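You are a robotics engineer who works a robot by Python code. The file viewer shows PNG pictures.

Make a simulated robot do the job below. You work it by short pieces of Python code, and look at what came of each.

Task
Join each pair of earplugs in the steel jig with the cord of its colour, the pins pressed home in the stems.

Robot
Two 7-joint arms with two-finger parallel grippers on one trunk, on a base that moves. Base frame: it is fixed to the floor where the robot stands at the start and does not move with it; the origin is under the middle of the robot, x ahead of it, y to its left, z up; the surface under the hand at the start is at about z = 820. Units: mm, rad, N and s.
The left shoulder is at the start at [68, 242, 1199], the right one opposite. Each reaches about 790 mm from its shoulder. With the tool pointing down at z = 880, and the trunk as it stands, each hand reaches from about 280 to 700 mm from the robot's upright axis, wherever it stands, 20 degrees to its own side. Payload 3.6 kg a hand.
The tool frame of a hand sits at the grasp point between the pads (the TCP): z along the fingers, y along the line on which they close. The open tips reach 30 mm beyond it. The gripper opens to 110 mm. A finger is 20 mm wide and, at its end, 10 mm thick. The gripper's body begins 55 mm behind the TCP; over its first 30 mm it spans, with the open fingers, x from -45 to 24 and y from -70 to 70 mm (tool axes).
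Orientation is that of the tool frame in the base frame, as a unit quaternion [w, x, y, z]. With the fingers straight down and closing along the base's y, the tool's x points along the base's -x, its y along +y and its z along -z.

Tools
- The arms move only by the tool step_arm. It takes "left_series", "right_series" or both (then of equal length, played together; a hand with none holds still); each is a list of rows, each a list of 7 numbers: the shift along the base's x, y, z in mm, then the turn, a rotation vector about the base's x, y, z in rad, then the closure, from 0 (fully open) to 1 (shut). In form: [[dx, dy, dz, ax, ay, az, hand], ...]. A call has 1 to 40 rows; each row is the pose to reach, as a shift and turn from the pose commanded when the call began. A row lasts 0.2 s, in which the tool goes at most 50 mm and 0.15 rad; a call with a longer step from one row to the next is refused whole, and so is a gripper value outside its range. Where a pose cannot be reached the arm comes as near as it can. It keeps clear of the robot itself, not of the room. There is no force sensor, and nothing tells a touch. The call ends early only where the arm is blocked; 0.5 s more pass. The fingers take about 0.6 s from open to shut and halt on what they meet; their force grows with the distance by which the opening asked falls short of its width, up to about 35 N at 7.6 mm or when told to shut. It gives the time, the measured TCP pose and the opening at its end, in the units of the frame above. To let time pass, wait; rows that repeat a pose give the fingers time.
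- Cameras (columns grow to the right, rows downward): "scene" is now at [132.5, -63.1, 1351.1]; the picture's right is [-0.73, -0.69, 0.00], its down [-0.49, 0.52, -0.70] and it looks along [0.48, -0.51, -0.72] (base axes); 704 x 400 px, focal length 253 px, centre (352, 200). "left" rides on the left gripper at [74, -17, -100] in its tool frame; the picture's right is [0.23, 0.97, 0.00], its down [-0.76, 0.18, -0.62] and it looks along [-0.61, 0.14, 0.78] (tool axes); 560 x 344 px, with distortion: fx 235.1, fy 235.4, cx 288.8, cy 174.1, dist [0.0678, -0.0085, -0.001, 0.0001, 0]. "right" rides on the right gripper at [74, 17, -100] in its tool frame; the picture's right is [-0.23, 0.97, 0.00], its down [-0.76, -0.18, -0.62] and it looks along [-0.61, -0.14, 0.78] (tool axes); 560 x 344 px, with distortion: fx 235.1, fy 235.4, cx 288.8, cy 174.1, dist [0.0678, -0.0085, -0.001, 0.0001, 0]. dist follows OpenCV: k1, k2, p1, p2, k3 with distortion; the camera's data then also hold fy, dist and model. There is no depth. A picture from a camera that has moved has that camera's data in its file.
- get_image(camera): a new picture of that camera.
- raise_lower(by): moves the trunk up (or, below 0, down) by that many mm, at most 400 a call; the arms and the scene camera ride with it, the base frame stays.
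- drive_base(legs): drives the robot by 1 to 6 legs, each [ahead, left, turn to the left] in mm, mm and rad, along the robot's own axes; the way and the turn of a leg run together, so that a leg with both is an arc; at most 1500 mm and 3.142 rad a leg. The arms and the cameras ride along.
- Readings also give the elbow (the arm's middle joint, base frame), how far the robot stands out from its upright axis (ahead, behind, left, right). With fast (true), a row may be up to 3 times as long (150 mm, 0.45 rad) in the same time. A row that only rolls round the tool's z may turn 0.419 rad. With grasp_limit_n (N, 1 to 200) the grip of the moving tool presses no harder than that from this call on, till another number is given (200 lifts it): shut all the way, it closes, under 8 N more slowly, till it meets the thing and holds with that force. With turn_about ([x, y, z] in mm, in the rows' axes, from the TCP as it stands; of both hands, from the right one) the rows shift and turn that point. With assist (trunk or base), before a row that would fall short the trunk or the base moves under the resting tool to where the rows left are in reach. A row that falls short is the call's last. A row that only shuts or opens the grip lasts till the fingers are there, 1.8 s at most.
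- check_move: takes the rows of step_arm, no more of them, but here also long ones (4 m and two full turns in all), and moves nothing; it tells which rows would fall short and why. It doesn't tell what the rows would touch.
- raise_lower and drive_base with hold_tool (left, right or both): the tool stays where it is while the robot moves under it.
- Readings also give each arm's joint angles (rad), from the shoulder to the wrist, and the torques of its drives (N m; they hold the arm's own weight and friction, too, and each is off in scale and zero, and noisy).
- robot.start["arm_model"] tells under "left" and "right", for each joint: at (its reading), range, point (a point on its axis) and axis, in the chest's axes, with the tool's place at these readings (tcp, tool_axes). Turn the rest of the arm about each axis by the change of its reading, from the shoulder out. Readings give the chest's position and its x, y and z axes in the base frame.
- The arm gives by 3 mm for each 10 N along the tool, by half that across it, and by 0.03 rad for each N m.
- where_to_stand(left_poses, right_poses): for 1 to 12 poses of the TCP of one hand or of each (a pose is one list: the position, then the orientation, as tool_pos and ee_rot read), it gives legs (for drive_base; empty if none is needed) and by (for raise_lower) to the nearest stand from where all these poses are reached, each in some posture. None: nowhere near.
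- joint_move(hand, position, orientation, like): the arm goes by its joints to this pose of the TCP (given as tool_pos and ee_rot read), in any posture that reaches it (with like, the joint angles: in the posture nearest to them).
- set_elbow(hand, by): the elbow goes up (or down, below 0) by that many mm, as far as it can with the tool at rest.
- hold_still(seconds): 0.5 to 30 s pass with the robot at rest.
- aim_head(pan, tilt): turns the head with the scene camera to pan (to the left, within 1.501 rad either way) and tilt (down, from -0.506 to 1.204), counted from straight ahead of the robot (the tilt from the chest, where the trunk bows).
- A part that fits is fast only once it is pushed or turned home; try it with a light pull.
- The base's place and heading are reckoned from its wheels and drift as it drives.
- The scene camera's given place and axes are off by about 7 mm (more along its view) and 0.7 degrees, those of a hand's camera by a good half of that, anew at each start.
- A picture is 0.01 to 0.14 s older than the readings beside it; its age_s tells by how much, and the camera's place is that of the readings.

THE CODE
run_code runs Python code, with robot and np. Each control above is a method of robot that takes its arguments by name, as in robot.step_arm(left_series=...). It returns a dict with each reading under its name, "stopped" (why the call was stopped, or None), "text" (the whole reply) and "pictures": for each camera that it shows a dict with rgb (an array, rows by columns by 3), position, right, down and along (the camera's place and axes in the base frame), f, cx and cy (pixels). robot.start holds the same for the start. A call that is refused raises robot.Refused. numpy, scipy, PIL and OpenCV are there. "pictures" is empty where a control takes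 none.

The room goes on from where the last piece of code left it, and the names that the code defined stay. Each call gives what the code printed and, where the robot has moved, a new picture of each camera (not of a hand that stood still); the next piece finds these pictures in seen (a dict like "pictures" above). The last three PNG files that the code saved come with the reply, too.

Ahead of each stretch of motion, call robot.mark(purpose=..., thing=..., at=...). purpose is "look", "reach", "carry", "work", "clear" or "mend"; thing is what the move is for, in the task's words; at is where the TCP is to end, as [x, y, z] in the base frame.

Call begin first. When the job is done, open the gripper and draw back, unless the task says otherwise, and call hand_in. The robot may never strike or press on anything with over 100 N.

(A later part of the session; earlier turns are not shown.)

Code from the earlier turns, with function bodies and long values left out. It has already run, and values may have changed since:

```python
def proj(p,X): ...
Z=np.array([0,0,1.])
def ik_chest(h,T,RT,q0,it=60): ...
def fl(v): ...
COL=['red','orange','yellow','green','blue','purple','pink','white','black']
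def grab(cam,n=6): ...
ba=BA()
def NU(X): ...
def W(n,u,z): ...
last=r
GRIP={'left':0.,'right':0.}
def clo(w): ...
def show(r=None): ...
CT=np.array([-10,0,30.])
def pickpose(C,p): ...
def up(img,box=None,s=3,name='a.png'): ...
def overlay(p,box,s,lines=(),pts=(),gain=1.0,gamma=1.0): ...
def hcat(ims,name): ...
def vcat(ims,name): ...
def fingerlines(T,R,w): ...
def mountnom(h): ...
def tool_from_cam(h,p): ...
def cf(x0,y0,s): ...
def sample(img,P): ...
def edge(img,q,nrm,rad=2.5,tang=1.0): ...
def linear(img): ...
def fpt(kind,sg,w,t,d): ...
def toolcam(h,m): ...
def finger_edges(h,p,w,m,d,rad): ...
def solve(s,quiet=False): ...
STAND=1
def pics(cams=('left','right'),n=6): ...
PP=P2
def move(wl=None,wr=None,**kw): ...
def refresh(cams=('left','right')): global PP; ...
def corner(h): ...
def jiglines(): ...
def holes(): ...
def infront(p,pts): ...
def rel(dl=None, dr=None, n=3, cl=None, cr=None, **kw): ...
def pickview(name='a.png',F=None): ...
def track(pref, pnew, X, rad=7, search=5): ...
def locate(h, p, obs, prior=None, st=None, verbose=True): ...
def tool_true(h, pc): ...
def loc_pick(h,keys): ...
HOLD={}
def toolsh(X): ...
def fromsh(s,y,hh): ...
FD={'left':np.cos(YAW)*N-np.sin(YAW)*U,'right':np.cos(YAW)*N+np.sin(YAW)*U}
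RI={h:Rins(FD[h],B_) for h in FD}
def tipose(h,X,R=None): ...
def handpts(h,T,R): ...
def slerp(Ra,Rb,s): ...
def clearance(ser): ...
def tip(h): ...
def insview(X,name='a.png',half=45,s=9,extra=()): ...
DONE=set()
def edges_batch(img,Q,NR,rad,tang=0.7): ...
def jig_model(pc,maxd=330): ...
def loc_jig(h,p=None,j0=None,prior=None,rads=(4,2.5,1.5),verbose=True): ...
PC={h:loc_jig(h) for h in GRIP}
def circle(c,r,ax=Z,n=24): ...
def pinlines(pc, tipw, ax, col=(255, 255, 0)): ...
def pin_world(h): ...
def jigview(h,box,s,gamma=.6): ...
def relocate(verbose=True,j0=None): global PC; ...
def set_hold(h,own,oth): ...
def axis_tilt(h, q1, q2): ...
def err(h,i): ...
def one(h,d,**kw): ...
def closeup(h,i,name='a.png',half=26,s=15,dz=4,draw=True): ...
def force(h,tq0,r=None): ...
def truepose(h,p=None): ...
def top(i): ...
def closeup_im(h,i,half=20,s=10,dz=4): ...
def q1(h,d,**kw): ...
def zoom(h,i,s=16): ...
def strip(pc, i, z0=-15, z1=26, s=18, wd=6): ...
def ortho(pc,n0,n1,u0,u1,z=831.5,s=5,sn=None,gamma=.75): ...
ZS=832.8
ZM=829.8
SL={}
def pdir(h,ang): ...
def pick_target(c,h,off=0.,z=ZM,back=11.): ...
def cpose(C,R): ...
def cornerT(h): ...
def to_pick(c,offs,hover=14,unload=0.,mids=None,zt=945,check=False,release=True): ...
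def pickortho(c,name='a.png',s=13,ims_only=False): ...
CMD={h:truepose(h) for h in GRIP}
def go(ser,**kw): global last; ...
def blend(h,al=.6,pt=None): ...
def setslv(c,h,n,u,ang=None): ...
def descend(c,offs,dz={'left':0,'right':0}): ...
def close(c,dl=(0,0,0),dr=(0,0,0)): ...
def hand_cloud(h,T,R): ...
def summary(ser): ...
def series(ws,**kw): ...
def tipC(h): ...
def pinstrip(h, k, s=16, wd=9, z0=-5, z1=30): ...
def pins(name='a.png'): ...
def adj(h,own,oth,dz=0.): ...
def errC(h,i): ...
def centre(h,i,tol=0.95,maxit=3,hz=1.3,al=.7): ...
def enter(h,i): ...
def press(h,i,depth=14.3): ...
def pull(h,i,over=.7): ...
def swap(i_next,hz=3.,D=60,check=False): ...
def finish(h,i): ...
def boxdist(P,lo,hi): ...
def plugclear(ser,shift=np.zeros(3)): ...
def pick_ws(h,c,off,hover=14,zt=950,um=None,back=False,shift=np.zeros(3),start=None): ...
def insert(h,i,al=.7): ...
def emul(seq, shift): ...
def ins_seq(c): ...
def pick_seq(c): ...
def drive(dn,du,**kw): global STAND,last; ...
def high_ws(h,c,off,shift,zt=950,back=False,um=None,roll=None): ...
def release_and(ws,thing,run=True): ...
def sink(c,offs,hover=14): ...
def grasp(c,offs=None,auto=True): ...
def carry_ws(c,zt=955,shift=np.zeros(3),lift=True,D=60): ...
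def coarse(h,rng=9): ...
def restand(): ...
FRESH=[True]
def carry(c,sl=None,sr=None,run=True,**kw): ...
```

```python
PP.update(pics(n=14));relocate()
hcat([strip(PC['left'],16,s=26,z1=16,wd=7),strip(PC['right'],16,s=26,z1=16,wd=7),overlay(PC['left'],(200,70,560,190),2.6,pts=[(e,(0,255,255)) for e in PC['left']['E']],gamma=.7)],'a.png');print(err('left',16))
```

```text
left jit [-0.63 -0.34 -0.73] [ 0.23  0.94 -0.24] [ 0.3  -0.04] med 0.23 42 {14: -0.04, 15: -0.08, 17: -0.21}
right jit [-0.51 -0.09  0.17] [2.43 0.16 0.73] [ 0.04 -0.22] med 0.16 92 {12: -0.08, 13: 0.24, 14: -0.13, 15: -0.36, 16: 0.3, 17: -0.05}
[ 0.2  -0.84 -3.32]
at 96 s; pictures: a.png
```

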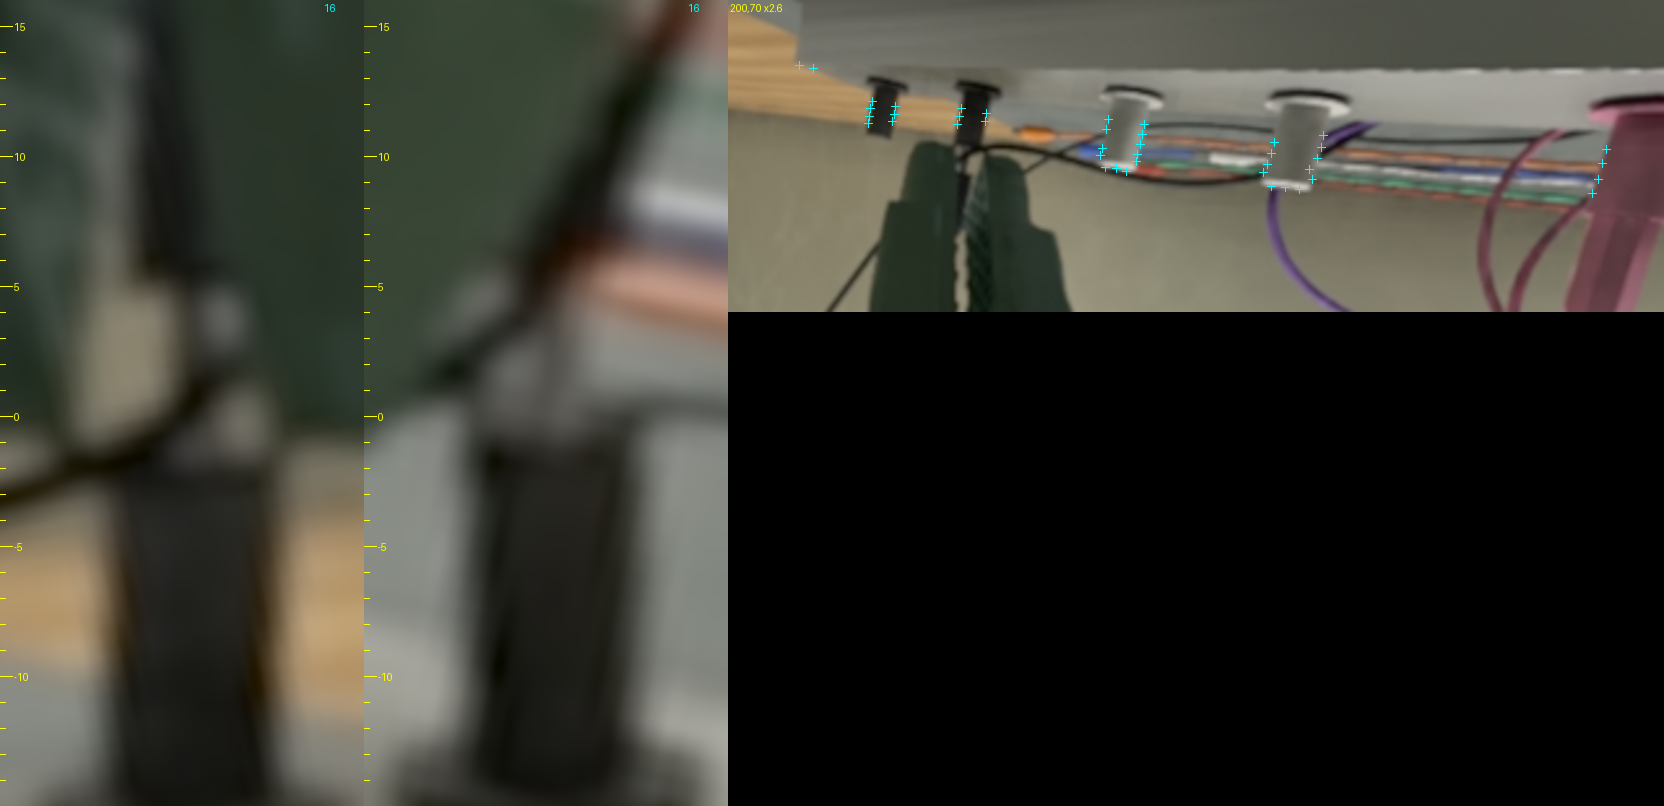

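```python
def loc_best(h,verbose=False):
    res=[]
    for j0 in(np.zeros(6),np.r_[0,0,2.,0,0,0],np.r_[0,0,-2.,0,0,0],np.r_[coarse(h,3)[:3],0,0,0]):
        pc=loc_jig(h,j0=j0,verbose=False,prior=np.array([1.2,1.2,1.,2.5,2.5,2.5]));res.append((len(pc['E']),pc))
    pc=max(res,key=lambda x:x[0])[1]
    if verbose: print(h,[r_[0] for r_ in res],NU(pc['j'][:3]),pc['off'])
    return pc
def relocate(verbose=True,j0=None):
    global PC
    PC={h:loc_best(h,verbose) for h in GRIP}
relocate();e=err('left',16);print(e,errC('left',16))
if np.hypot(*e[:2])<1.0: hcat(finish('left',16),'a.png')
```

```text
left [60, 66, 42, 42] [-0.68  0.08  0.61] {14: -0.03, 15: -0.09, 16: 0.11, 17: -0.07}
right [92, 92, 92, 92] [-0.64 -0.08  0.23] {12: -0.08, 13: 0.24, 14: -0.14, 15: -0.36, 16: 0.3, 17: -0.06}
[ 0.14 -0.43 -2.  ] [ 0.  -0.  -3.3]
left press [ 0.07 -0.68 -8.56] F [ -0.77   1.87 -10.29] w 5.4
left pull 6.3 [-0.21 -0.41 -8.55] F [1.67 0.66 0.27]
at 98 s; pictures: scene, left, a.png
```

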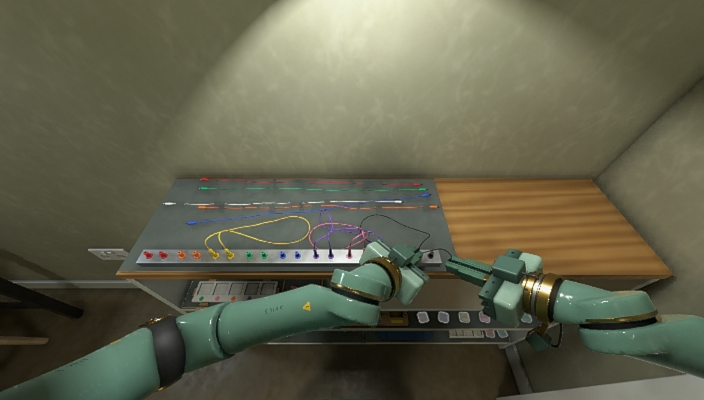

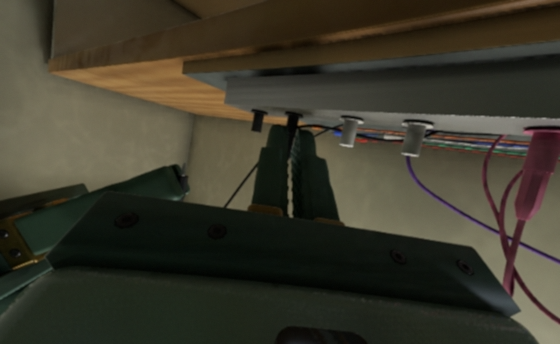

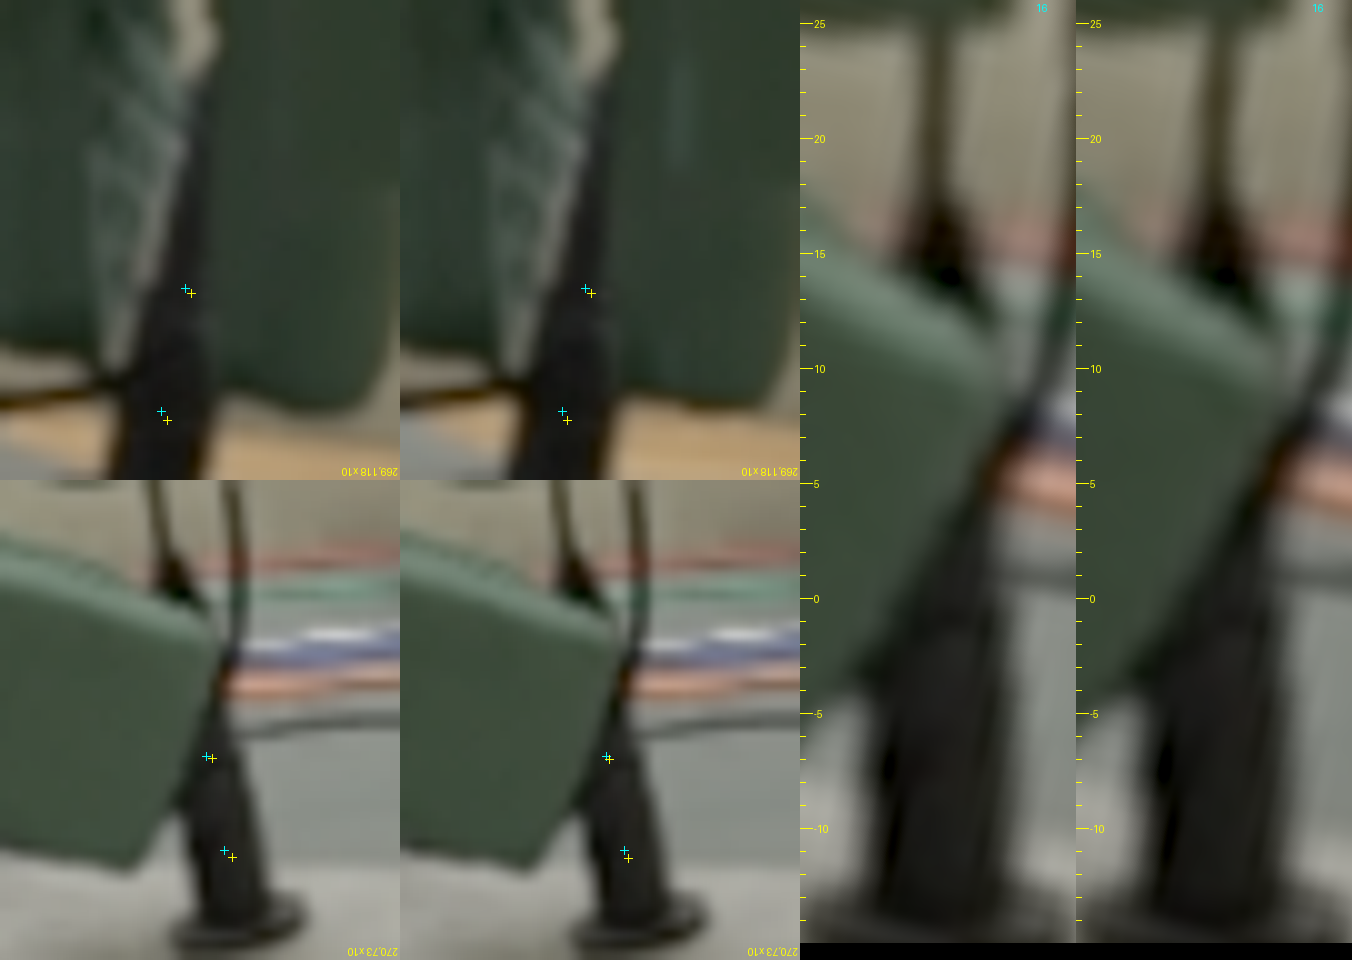

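```python
if swap(17,hz=3.5):
    print(err('right',17));hcat([pinstrip('right','right',s=22),pinstrip('right','left',s=22),closeup_im('right',17),strip(PC['right'],16,s=19)],'a.png')
```

```text
[-0.8  -2.23  4.7 ]
at 100 s; pictures: scene, right, left, a.png
```

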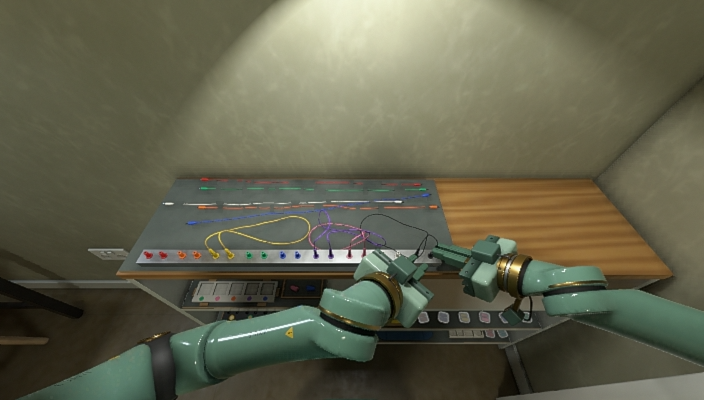

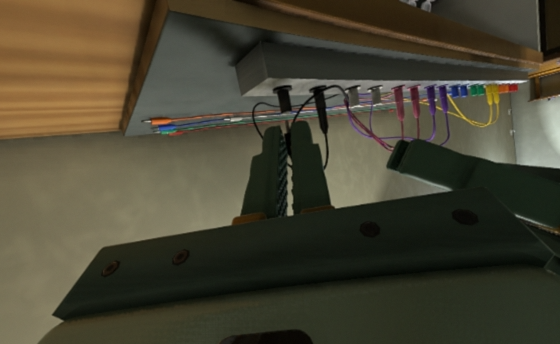

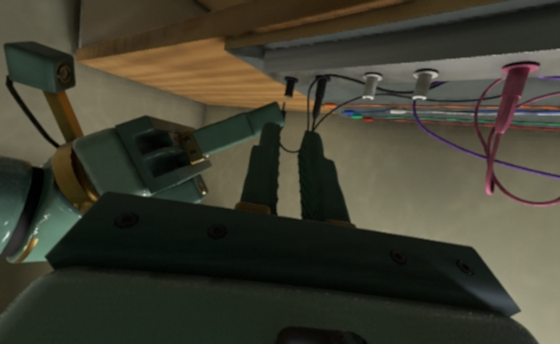

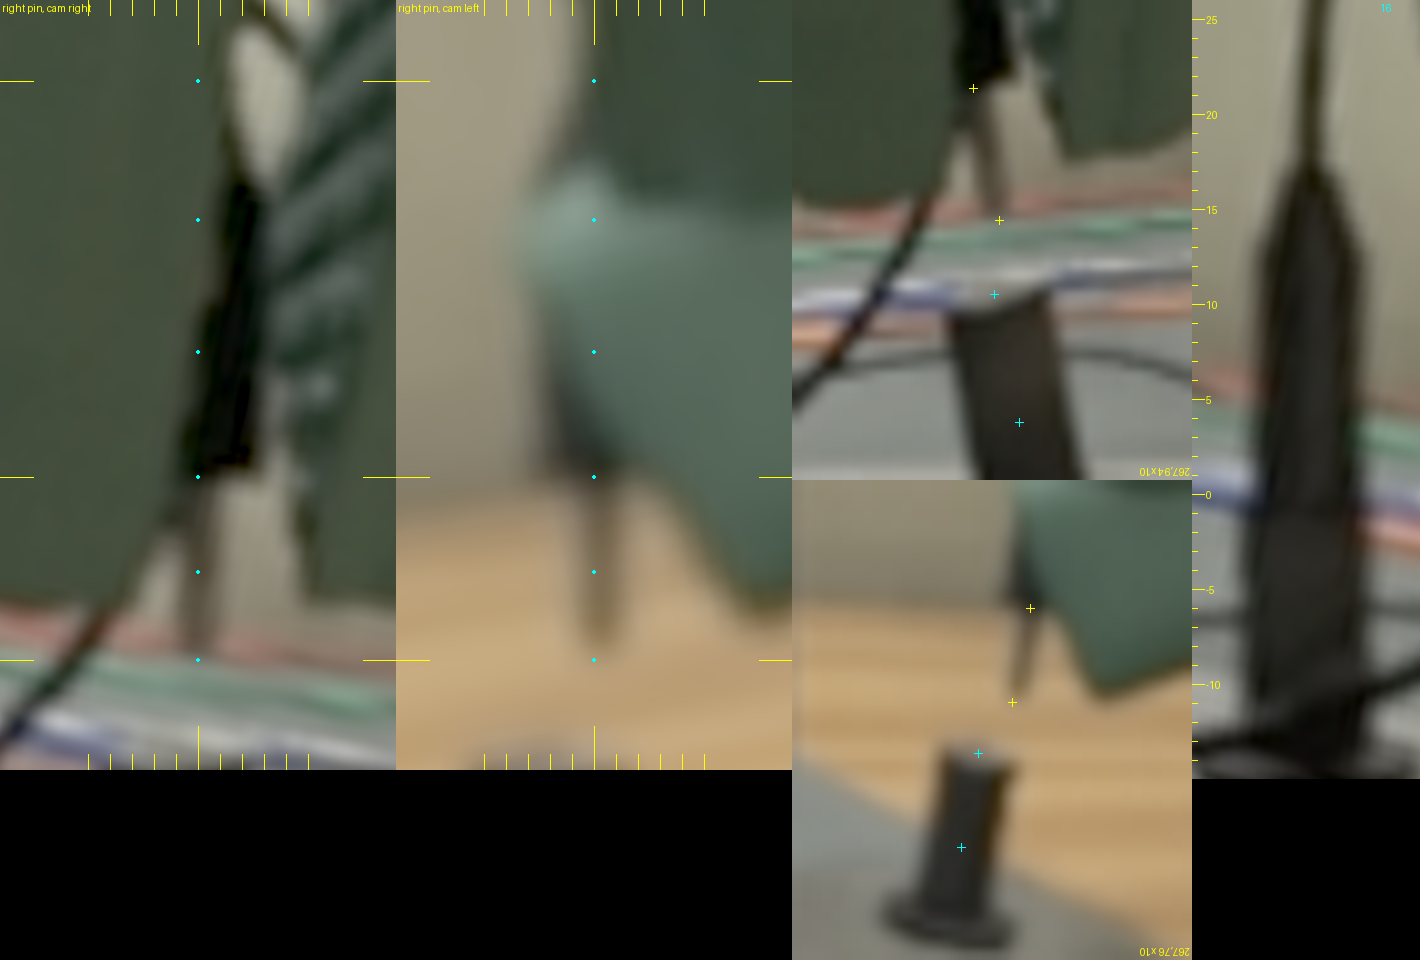

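```python
adj('right',0,.25,0)
hcat(insert('right',17,al=.7),'a.png')
pc=ba.corr('scene',STAND,grab('scene'));hcat([ortho(pc,460,760,-730,30,z=ZS,s=2.2)],'c.png')
```

```text
right s,y,h [19.9   0.16  4.06]
right centre [-1.   -2.39  4.7 ] [-0.76 -1.72  4.34] -> [-0.07 -0.32  0.93]
right enter [-0.07 -0.32  0.93] [-0.04 -0.19  1.08] -> [-0.16 -0.1  -1.7 ] F [ 0.09 -0.84 -2.86]
right press [ 0.4   0.2  -8.49] F [  0.22  -1.07 -11.14] w 5.5
right pull 6.4 [ 0.5   0.21 -8.44] F [-1.61 -2.67  2.66]
at 103 s; pictures: scene, right, a.png, c.png
```

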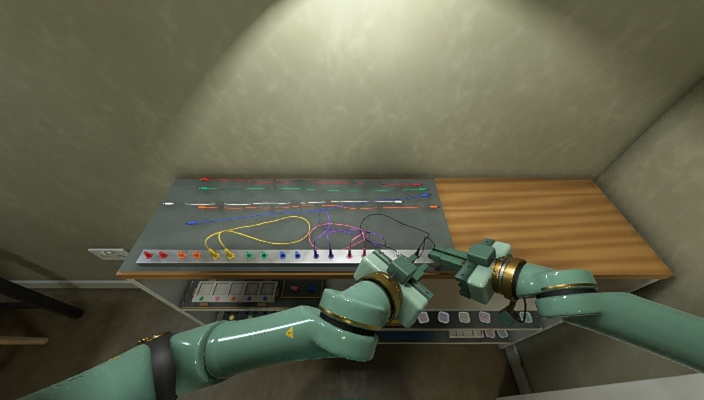

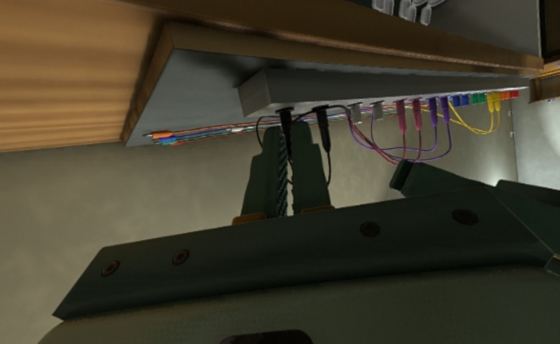

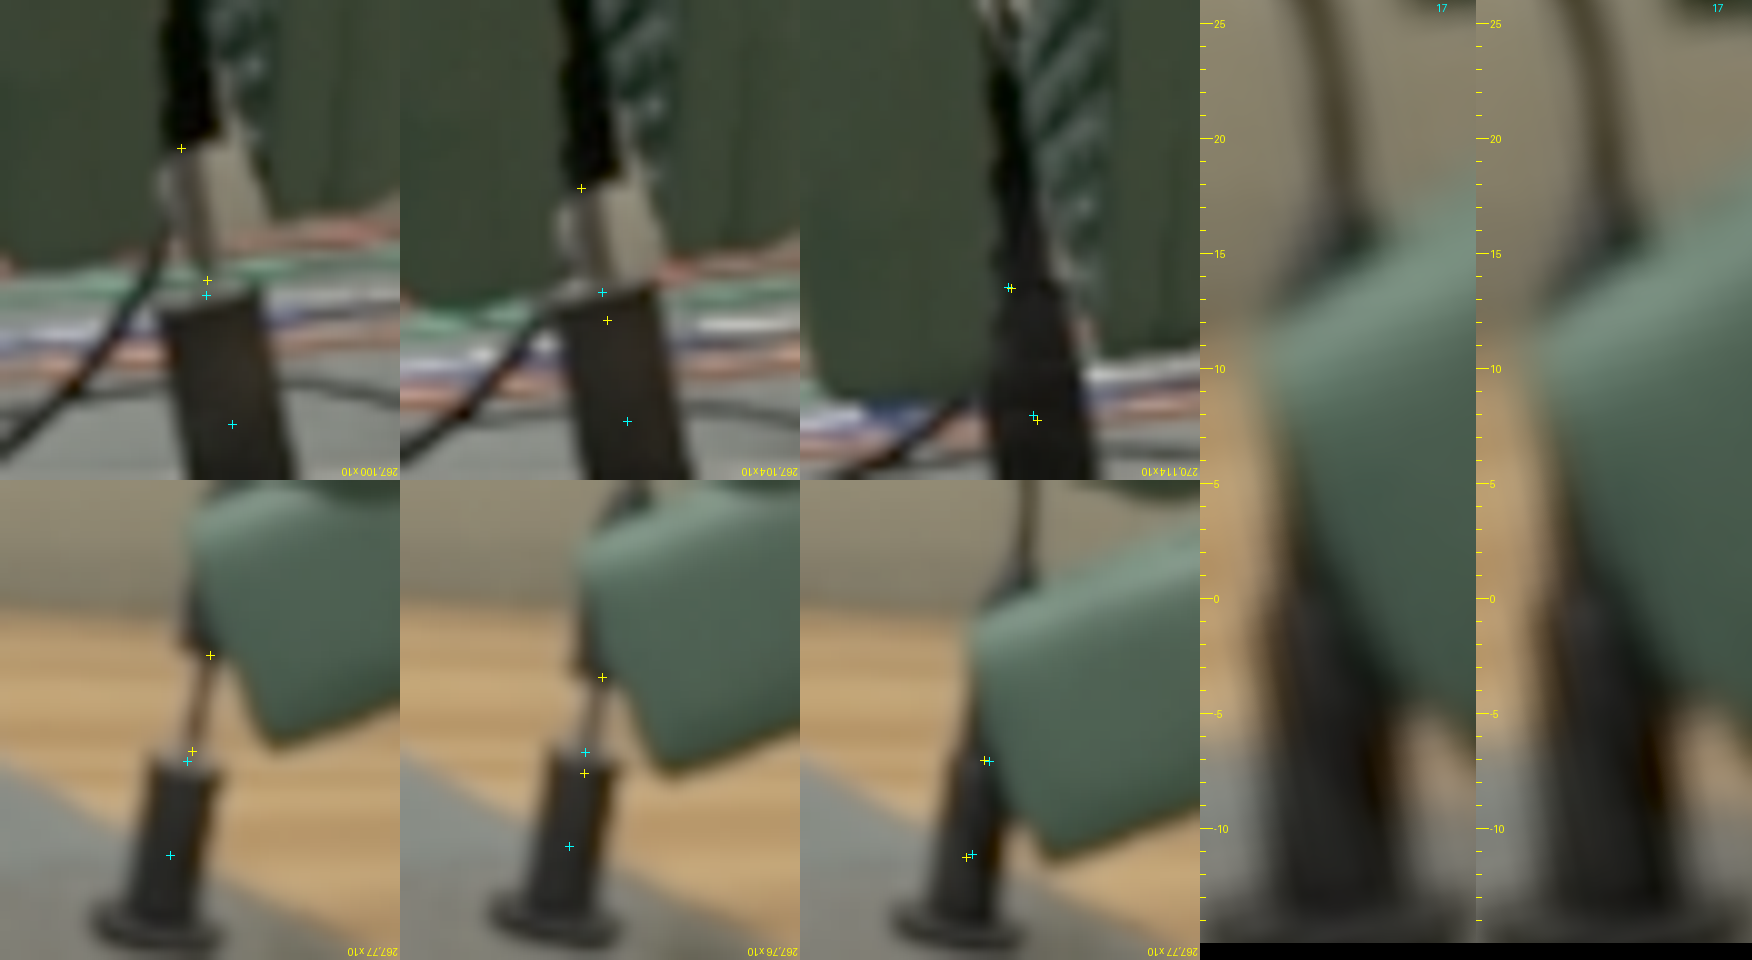

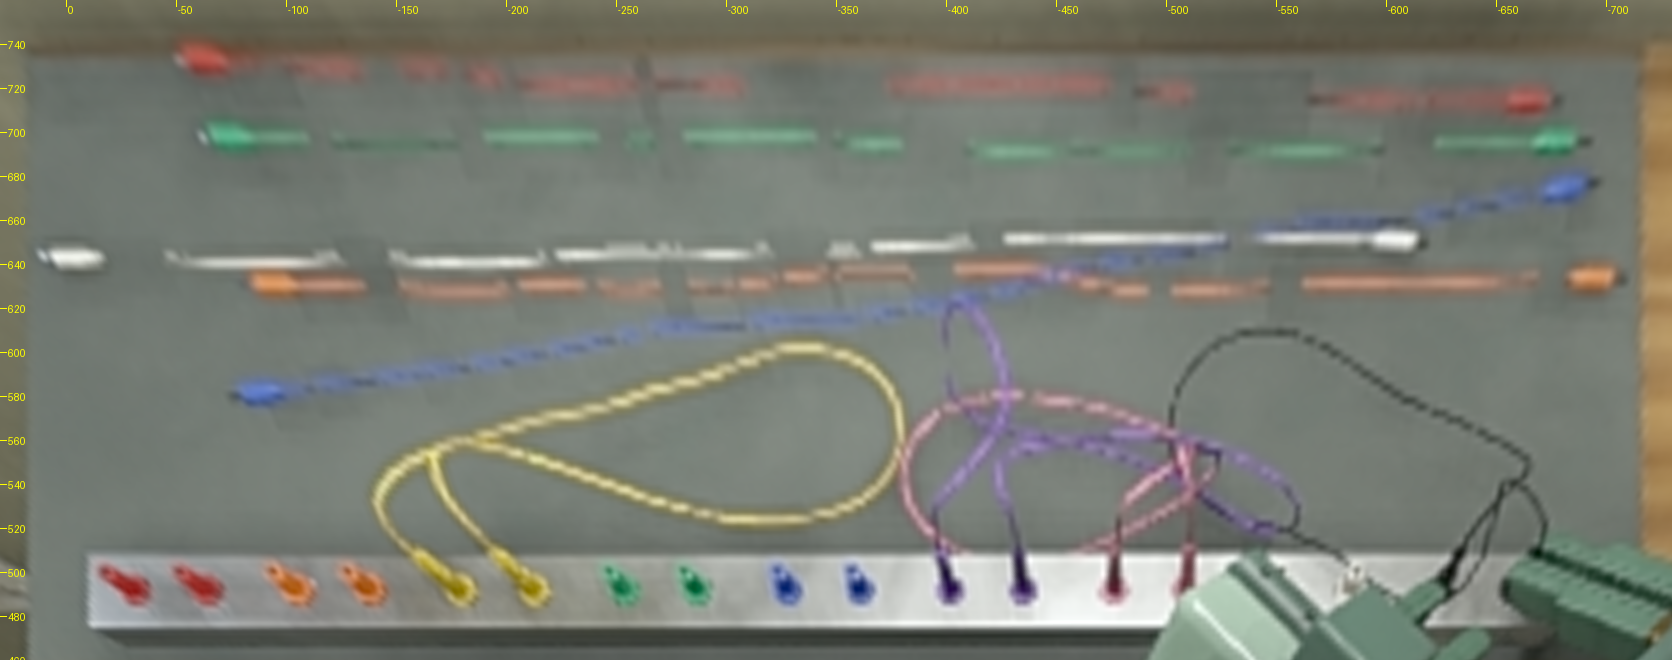

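```python
DONE.add(17)
setslv('blue','left',579.5,-80.,ang=4);setslv('blue','right',674.3,-689.5,ang=8);print(NU(pdir('left',SL['blue','left']['ang'])))
base=NU(np.r_[last['robot x, y, heading'][:2],0]);print(base)
for n0,u0 in((66,-410),(72,-410),(80,-410)):
    sh=W(n0-base[0],u0-base[1],0)
    for c in('blue','white'):
        print(n0,u0,c,'pick:',emul(pick_seq(c),sh)[:170]);print('      ins:',emul(ins_seq(c),sh)[:170])
```

```text
[-0.07  1.    0.  ]
[  63.14 -478.65    0.  ]
66 -410 blue pick: every row is in reach
      ins: every row is in reach
66 -410 white pick: every row is in reach
      ins: every row is in reach
72 -410 blue pick: every row is in reach
      ins: every row is in reach
72 -410 white pick: every row is in reach
      ins: left hand would fall short: row 4, 5 (row 4: the arm would meet the robot's body; short by 7.0 mm and 0.0 rad; the last pose is in reach with the trunk moved by 50.0 mm; 
80 -410 blue pick: every row is in reach
      ins: left hand would fall short: row 4, 5 (row 4: joint 4 at its end (1 is at the shoulder); short by 6.0 mm and 0.0 rad; the last pose is in reach with the trunk moved by 50.
80 -410 white pick: every row is in reach
      ins: left hand would fall short: row 4, 5 (row 4: the arm would meet the robot's body; short by 17.0 mm and 0.0 rad; the last pose is in reach with the trunk moved by 50.0 mm;
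at 103 s; pictures: scene
```

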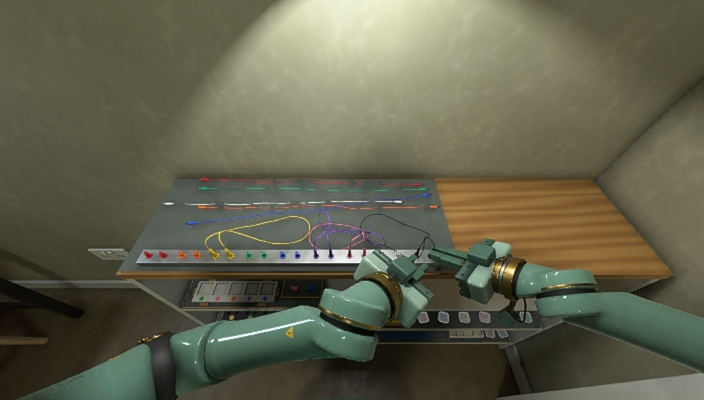

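```python
def myik(h,T,R,sh):
    C=np.array(last['chest axes']).T;P=np.array(last['chest position'])+sh
    q0={'left':[1.15,.7,-1.3,1.6,1.73,-2.4,.2],'right':[1.15,.7,-1.3,1.6,1.73,-2.4,.2]}[h]
    q,e=ik_chest(h,C.T@(T-P),C.T@R,q0,100);return q,round(e,1)
for u0 in(-479,-440,-410):
    sh=W(0,u0-base[1],0)
    for c in('blue','white'):
        print(u0,c,'pick:',emul(pick_seq(c),sh)[:150],[myik(h,*pick_seq(c)[h][1],sh) for h in GRIP]);print('      ins:',emul(ins_seq(c),sh)[:170])
```

```text
-479 blue pick: every row is in reach [(array([ 1.11,  0.75, -1.22,  1.45,  1.58, -2.3 , -0.03]), np.float64(0.1)), (array([ 1.26,  0.12, -1.27,  0.83,  1.35, -2.15, -0.3 ]), np.float64(0.1))]
      ins: every row is in reach
-479 white pick: every row is in reach [(array([ 1.16,  0.68, -1.12,  1.04,  1.28, -1.95, -0.61]), np.float64(0.1)), (array([ 1.3 , -0.11, -1.31,  0.63,  1.46, -2.22, -0.07]), np.float64(0.1))]
      ins: every row is in reach
-440 blue pick: every row is in reach [(array([ 1.15,  0.68, -1.27,  1.46,  1.65, -2.37,  0.1 ]), np.float64(0.0)), (array([ 1.24,  0.22, -1.24,  0.92,  1.34, -2.15, -0.33]), np.float64(0.0))]
      ins: every row is in reach
-440 white pick: every row is in reach [(array([ 1.16,  0.64, -1.14,  1.09,  1.32, -2.04, -0.49]), np.float64(0.0)), (array([ 1.27,  0.04, -1.3 ,  0.81,  1.51, -2.29, -0.03]), np.float64(0.2))]
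      ins: every row is in reach
-410 blue pick: every row is in reach [(array([ 1.17,  0.62, -1.31,  1.46,  1.71, -2.42,  0.19]), np.float64(0.0)), (array([ 1.23,  0.29, -1.22,  0.97,  1.33, -2.14, -0.37]), np.float64(0.2))]
      ins: every row is in reach
-410 white pick: every row is in reach [(array([ 1.16,  0.6 , -1.15,  1.12,  1.36, -2.11, -0.4 ]), np.float64(0.1)), (array([ 1.26,  0.13, -1.29,  0.9 ,  1.52, -2.3 , -0.03]), np.float64(0.0))]
      ins: every row is in reach
at 103 s; pictures: scene
```

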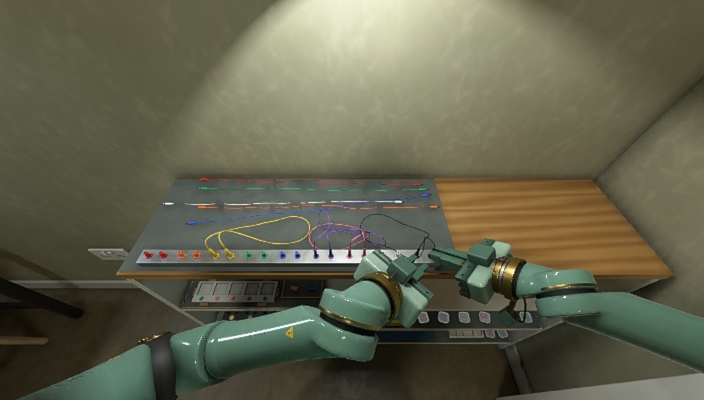

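```python
def goto_pick(c,offs,ul=None,ur=None,zt=955):
    ws={'left':pick_ws('left',c,offs['left'],um=ul,zt=zt),'right':pick_ws('right',c,offs['right'],back=True,um=ur,zt=zt)}
    if release_and(ws,c+' cord, both sleeves'): show();pickortho(c)
OFF={'left':0,'right':-2}
goto_pick('blue',OFF,ul=-230,ur=-715)
```

```text
left hand would fall short: row 6, 7, 8, 9, 10, 11, 12, 13, 14 (row 6: joint 4 at its end (1 is at the shoulder); short by 25.0 mm and 0.035 rad; another posture of the arm reaches the last pose; with assist the robot looks for a place from which the rows are in reach)
rows 24 hand gap 47
left max n 641.0 tips [(439, -607, 903), (432, -564, 909), (423, -479, 920), (420, -401, 929), (423, -331, 936), (432, -271, 941), (446, -223, 942), (468, -177, 941), (499, -133, 942), (533, -101, 943), (567, -87, 918), (580, -83, 857)] body min z over jig 1000.0
right max n 722.0 tips [(483, -653, 867), (457, -677, 870), (452, -695, 882), (451, -707, 906), (449, -717, 930), (447, -723, 942), (461, -723, 941), (506, -714, 942), (563, -701, 942), (613, -691, 944), (659, -687, 907), (672, -687, 857)] body min z over jig 891.0
near plugs {'left': {}, 'right': {17: (-1.0, 0)}}
at 103 s; pictures: scene
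```

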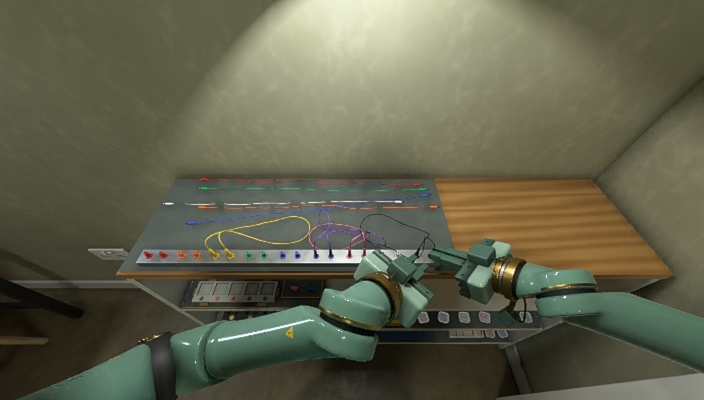

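```python
def pick_ws2(h,c,off,hover=14,zt=965,back=False,shift=np.zeros(3),final=True):
    T0,R0_=CMD[h];C0=NU(T0+R0_@CT);Cg,Rg=pick_target(c,h,off,ZM+hover);Cg=Cg-shift;g=NU(Cg);w=[];du=g[1]-C0[1];sg=1 if h=='left' else -1
    if back:
        b=W(*C0)-FD[h]*38+Z*6;w.append((*cpose(b,R0_),clo(14)));C0=NU(b);du=g[1]-C0[1]
    w.append((*cpose(W(468,C0[1]+du*.2+sg*8,zt-18),slerp(R0_,Rg,.25)),clo(14)))
    w.append((*cpose(W(468+(g[0]-468)*.45,C0[1]+du*.62+sg*8,zt),slerp(R0_,Rg,.62)),clo(14)))
    if final:
        w.append((*cpose(W(g[0]-8,g[1]-du*.02,zt-35),slerp(R0_,Rg,.95)),clo(14)));w.append((*cpose(Cg+Z*22,Rg),clo(14)));w.append((*cpose(Cg,Rg),clo(14)))
    else: w.append((*cpose(W(g[0],g[1],zt-15),Rg),clo(14)))
    return w
def goto_pick(c,offs,**kw):
    ws={h:pick_ws2(h,c,offs[h],back=h=='right',**kw) for h in GRIP}
    if release_and(ws,c+' cord, both sleeves'): show();pickortho(c)
goto_pick('blue',OFF)
```

```text
every row is in reach
rows 22 hand gap 47
left max n 641.0 tips [(439, -607, 903), (445, -580, 915), (457, -522, 935), (471, -460, 946), (485, -395, 956), (501, -327, 963), (518, -260, 965), (540, -182, 959), (562, -114, 946), (576, -87, 915), (580, -83, 857)] body min z over jig 994.0
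right max n 722.0 tips [(483, -653, 867), (457, -678, 871), (458, -687, 902), (464, -691, 940), (482, -696, 952), (518, -696, 961), (556, -696, 965), (601, -693, 960), (647, -688, 947), (668, -687, 918), (672, -687, 857)] body min z over jig 891.0
near plugs {'left': {}, 'right': {17: (-1.0, 0)}}
left [582.53 -96.08 874.8 ] w 14.4 q [1.133, 0.757, -1.206, 1.471, 1.623, -2.347, -0.009] elb [ 348.73  -41.94 1073.1 ]
right [ 671.2  -668.21  876.5 ] w 14.2 q [1.354, 0.143, -1.442, 0.874, 1.532, -2.14, -0.243] elb [ 426.91 -734.78 1093.1 ]
t 108.5 base [-67.3, -478.1, -0.275] chest [-17.1, -492.0, 1201.8]
left corner [583.18 -91.69 844.92] sleeve {'n': 579.5, 'u': -80.0, 'ang': np.float64(0.07)}
right corner [ 670.74 -677.59  844.98] sleeve {'n': 674.3, 'u': -689.5, 'ang': np.float64(0.14)}
at 109 s; pictures: scene, right, left, a.png
```

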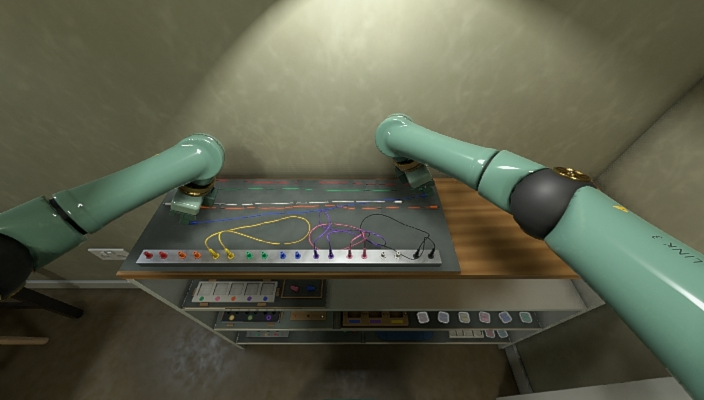

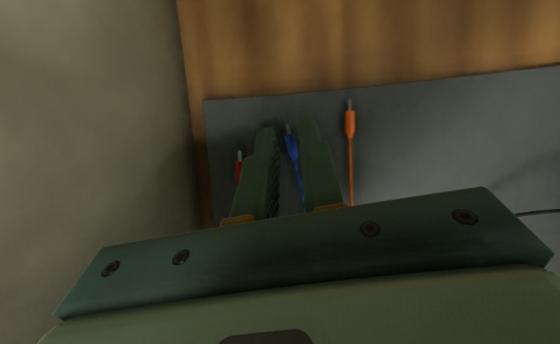

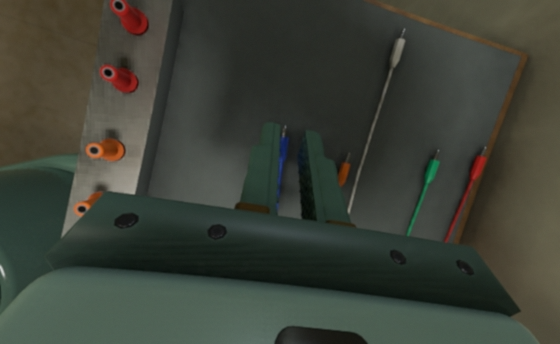

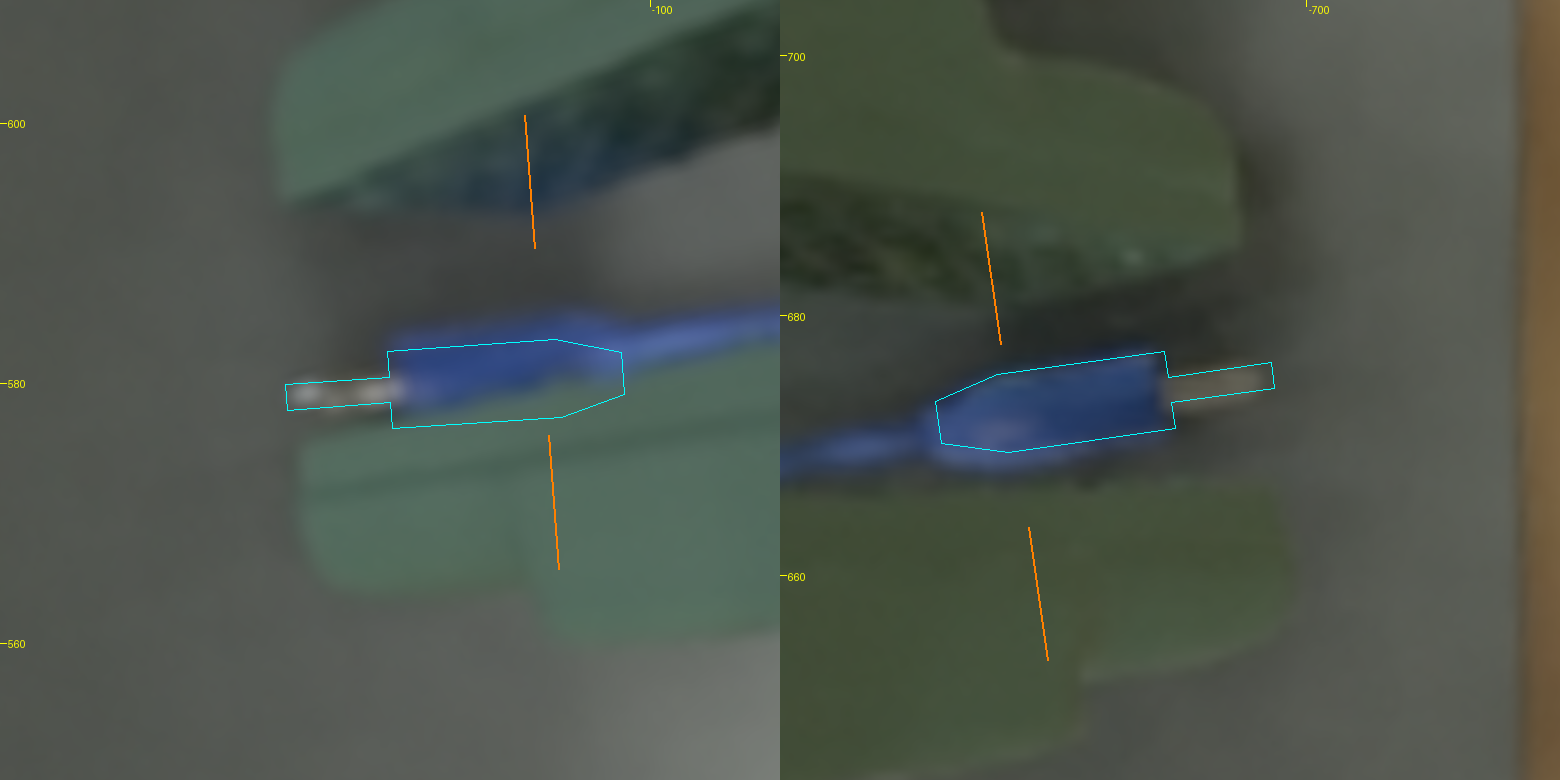

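```python
setslv('blue','left',580.2,-80.,ang=6);setslv('blue','right',674.0,-688.8,ang=8)
grasp('blue',{'left':0,'right':-1.5})
```

```text
left corner [580.08 -92.3  831.17] sleeve {'n': 580.2, 'u': -80.0, 'ang': np.float64(0.1)}
right corner [ 671.28 -678.7   830.99] sleeve {'n': 674.0, 'u': -688.8, 'ang': np.float64(0.14)}
widths 5.3 5.4
left corner [581.14 -92.75 831.23] sleeve {'n': 580.2, 'u': -80.0, 'ang': np.float64(0.1)}
right corner [ 670.89 -679.14  830.43] sleeve {'n': 674.0, 'u': -688.8, 'ang': np.float64(0.14)}
at 111 s; pictures: scene, right, left, a.png
```

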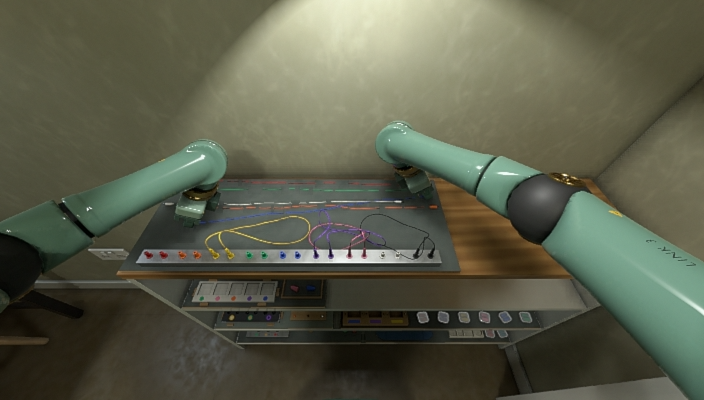

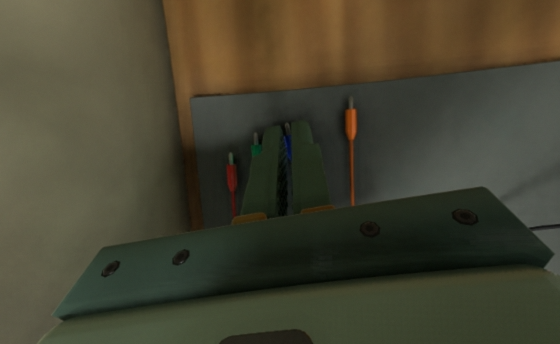

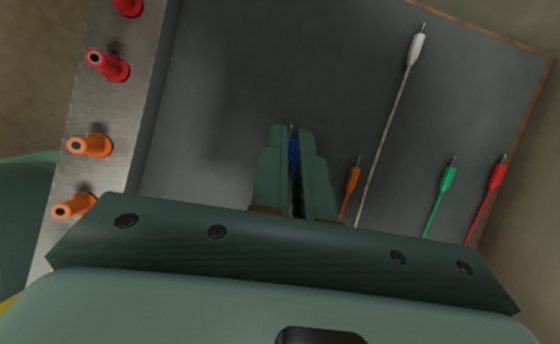

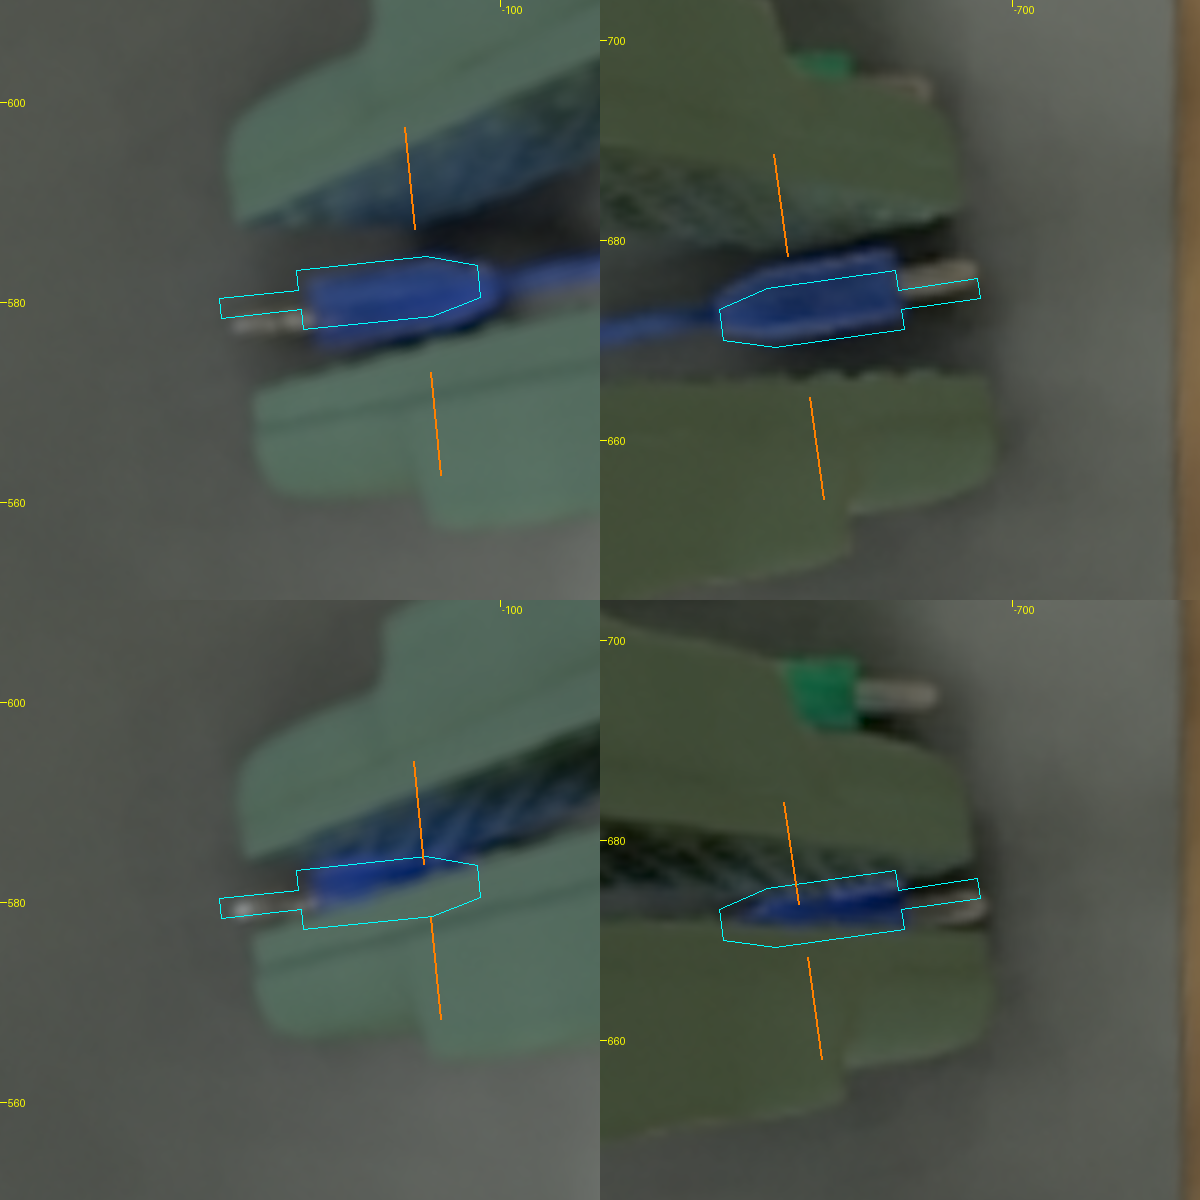

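```python
for h in GRIP: print(blend(h,.4))
carry('blue',19.6,18.4,zt=965)
pc=ba.corr('scene',STAND,grab('scene'));hcat([ortho(pc,460,760,-730,30,z=ZS,s=2.2)],'c.png')
```

```text
[-0.21 -1.81  1.43]
[-0.09 -1.02  0.63]
every row is in reach
rows 21 hand gap 40
left max n 646.0 tips [(580, -85, 845), (579, -101, 905), (574, -125, 949), (567, -144, 961), (558, -162, 970), (548, -182, 975), (541, -218, 976), (534, -266, 975), (517, -304, 968), (485, -330, 909), (482, -330, 880)] body min z over jig 905.0
right max n 722.0 tips [(672, -685, 845), (667, -667, 906), (653, -636, 949), (633, -611, 961), (608, -588, 969), (583, -559, 974), (562, -512, 975), (538, -450, 974), (511, -405, 968), (460, -388, 922), (439, -376, 902)] body min z over jig 975.0
near plugs {'left': {8: (8.7, 20)}, 'right': {}}
left [ 460.26 -309.87  895.  ] w 5.2 q [0.089, 1.007, -0.569, 2.318, 0.73, -0.667, 0.408] elb [ 152.18   23.05 1017.8 ]
right [ 421.94 -391.29  914.3 ] w 5.4 q [0.593, 0.279, -1.302, 2.176, 0.307, -1.403, 1.121] elb [ 275.13 -777.23  928.2 ]
t 115.8 base [-67.3, -478.2, -0.275] chest [-17.5, -491.4, 1200.4]
left [137, 138, 135, 137] [-0.96  0.23  0.97] {6: -0.04, 7: -0.0, 8: -0.01, 9: -0.1, 10: 0.29, 11: -0.07, 12: 0.16, 13: -0.42}
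right [139, 139, 139, 139] [-1.48  0.8   0.6 ] {4: -0.44, 5: -0.04, 6: 0.15, 7: 0.15, 8: 0.14, 9: 0.04, 10: -0.29, 11: -0.05, 12: 0.07}
left s,y,h [19.6  0.   2.6] tip [ 479.24 -330.44  868.29]
right s,y,h [18.4  0.   2.6] tip [ 441.14 -374.69  889.62]
at 116 s; pictures: scene, right, left, a.png, c.png
```

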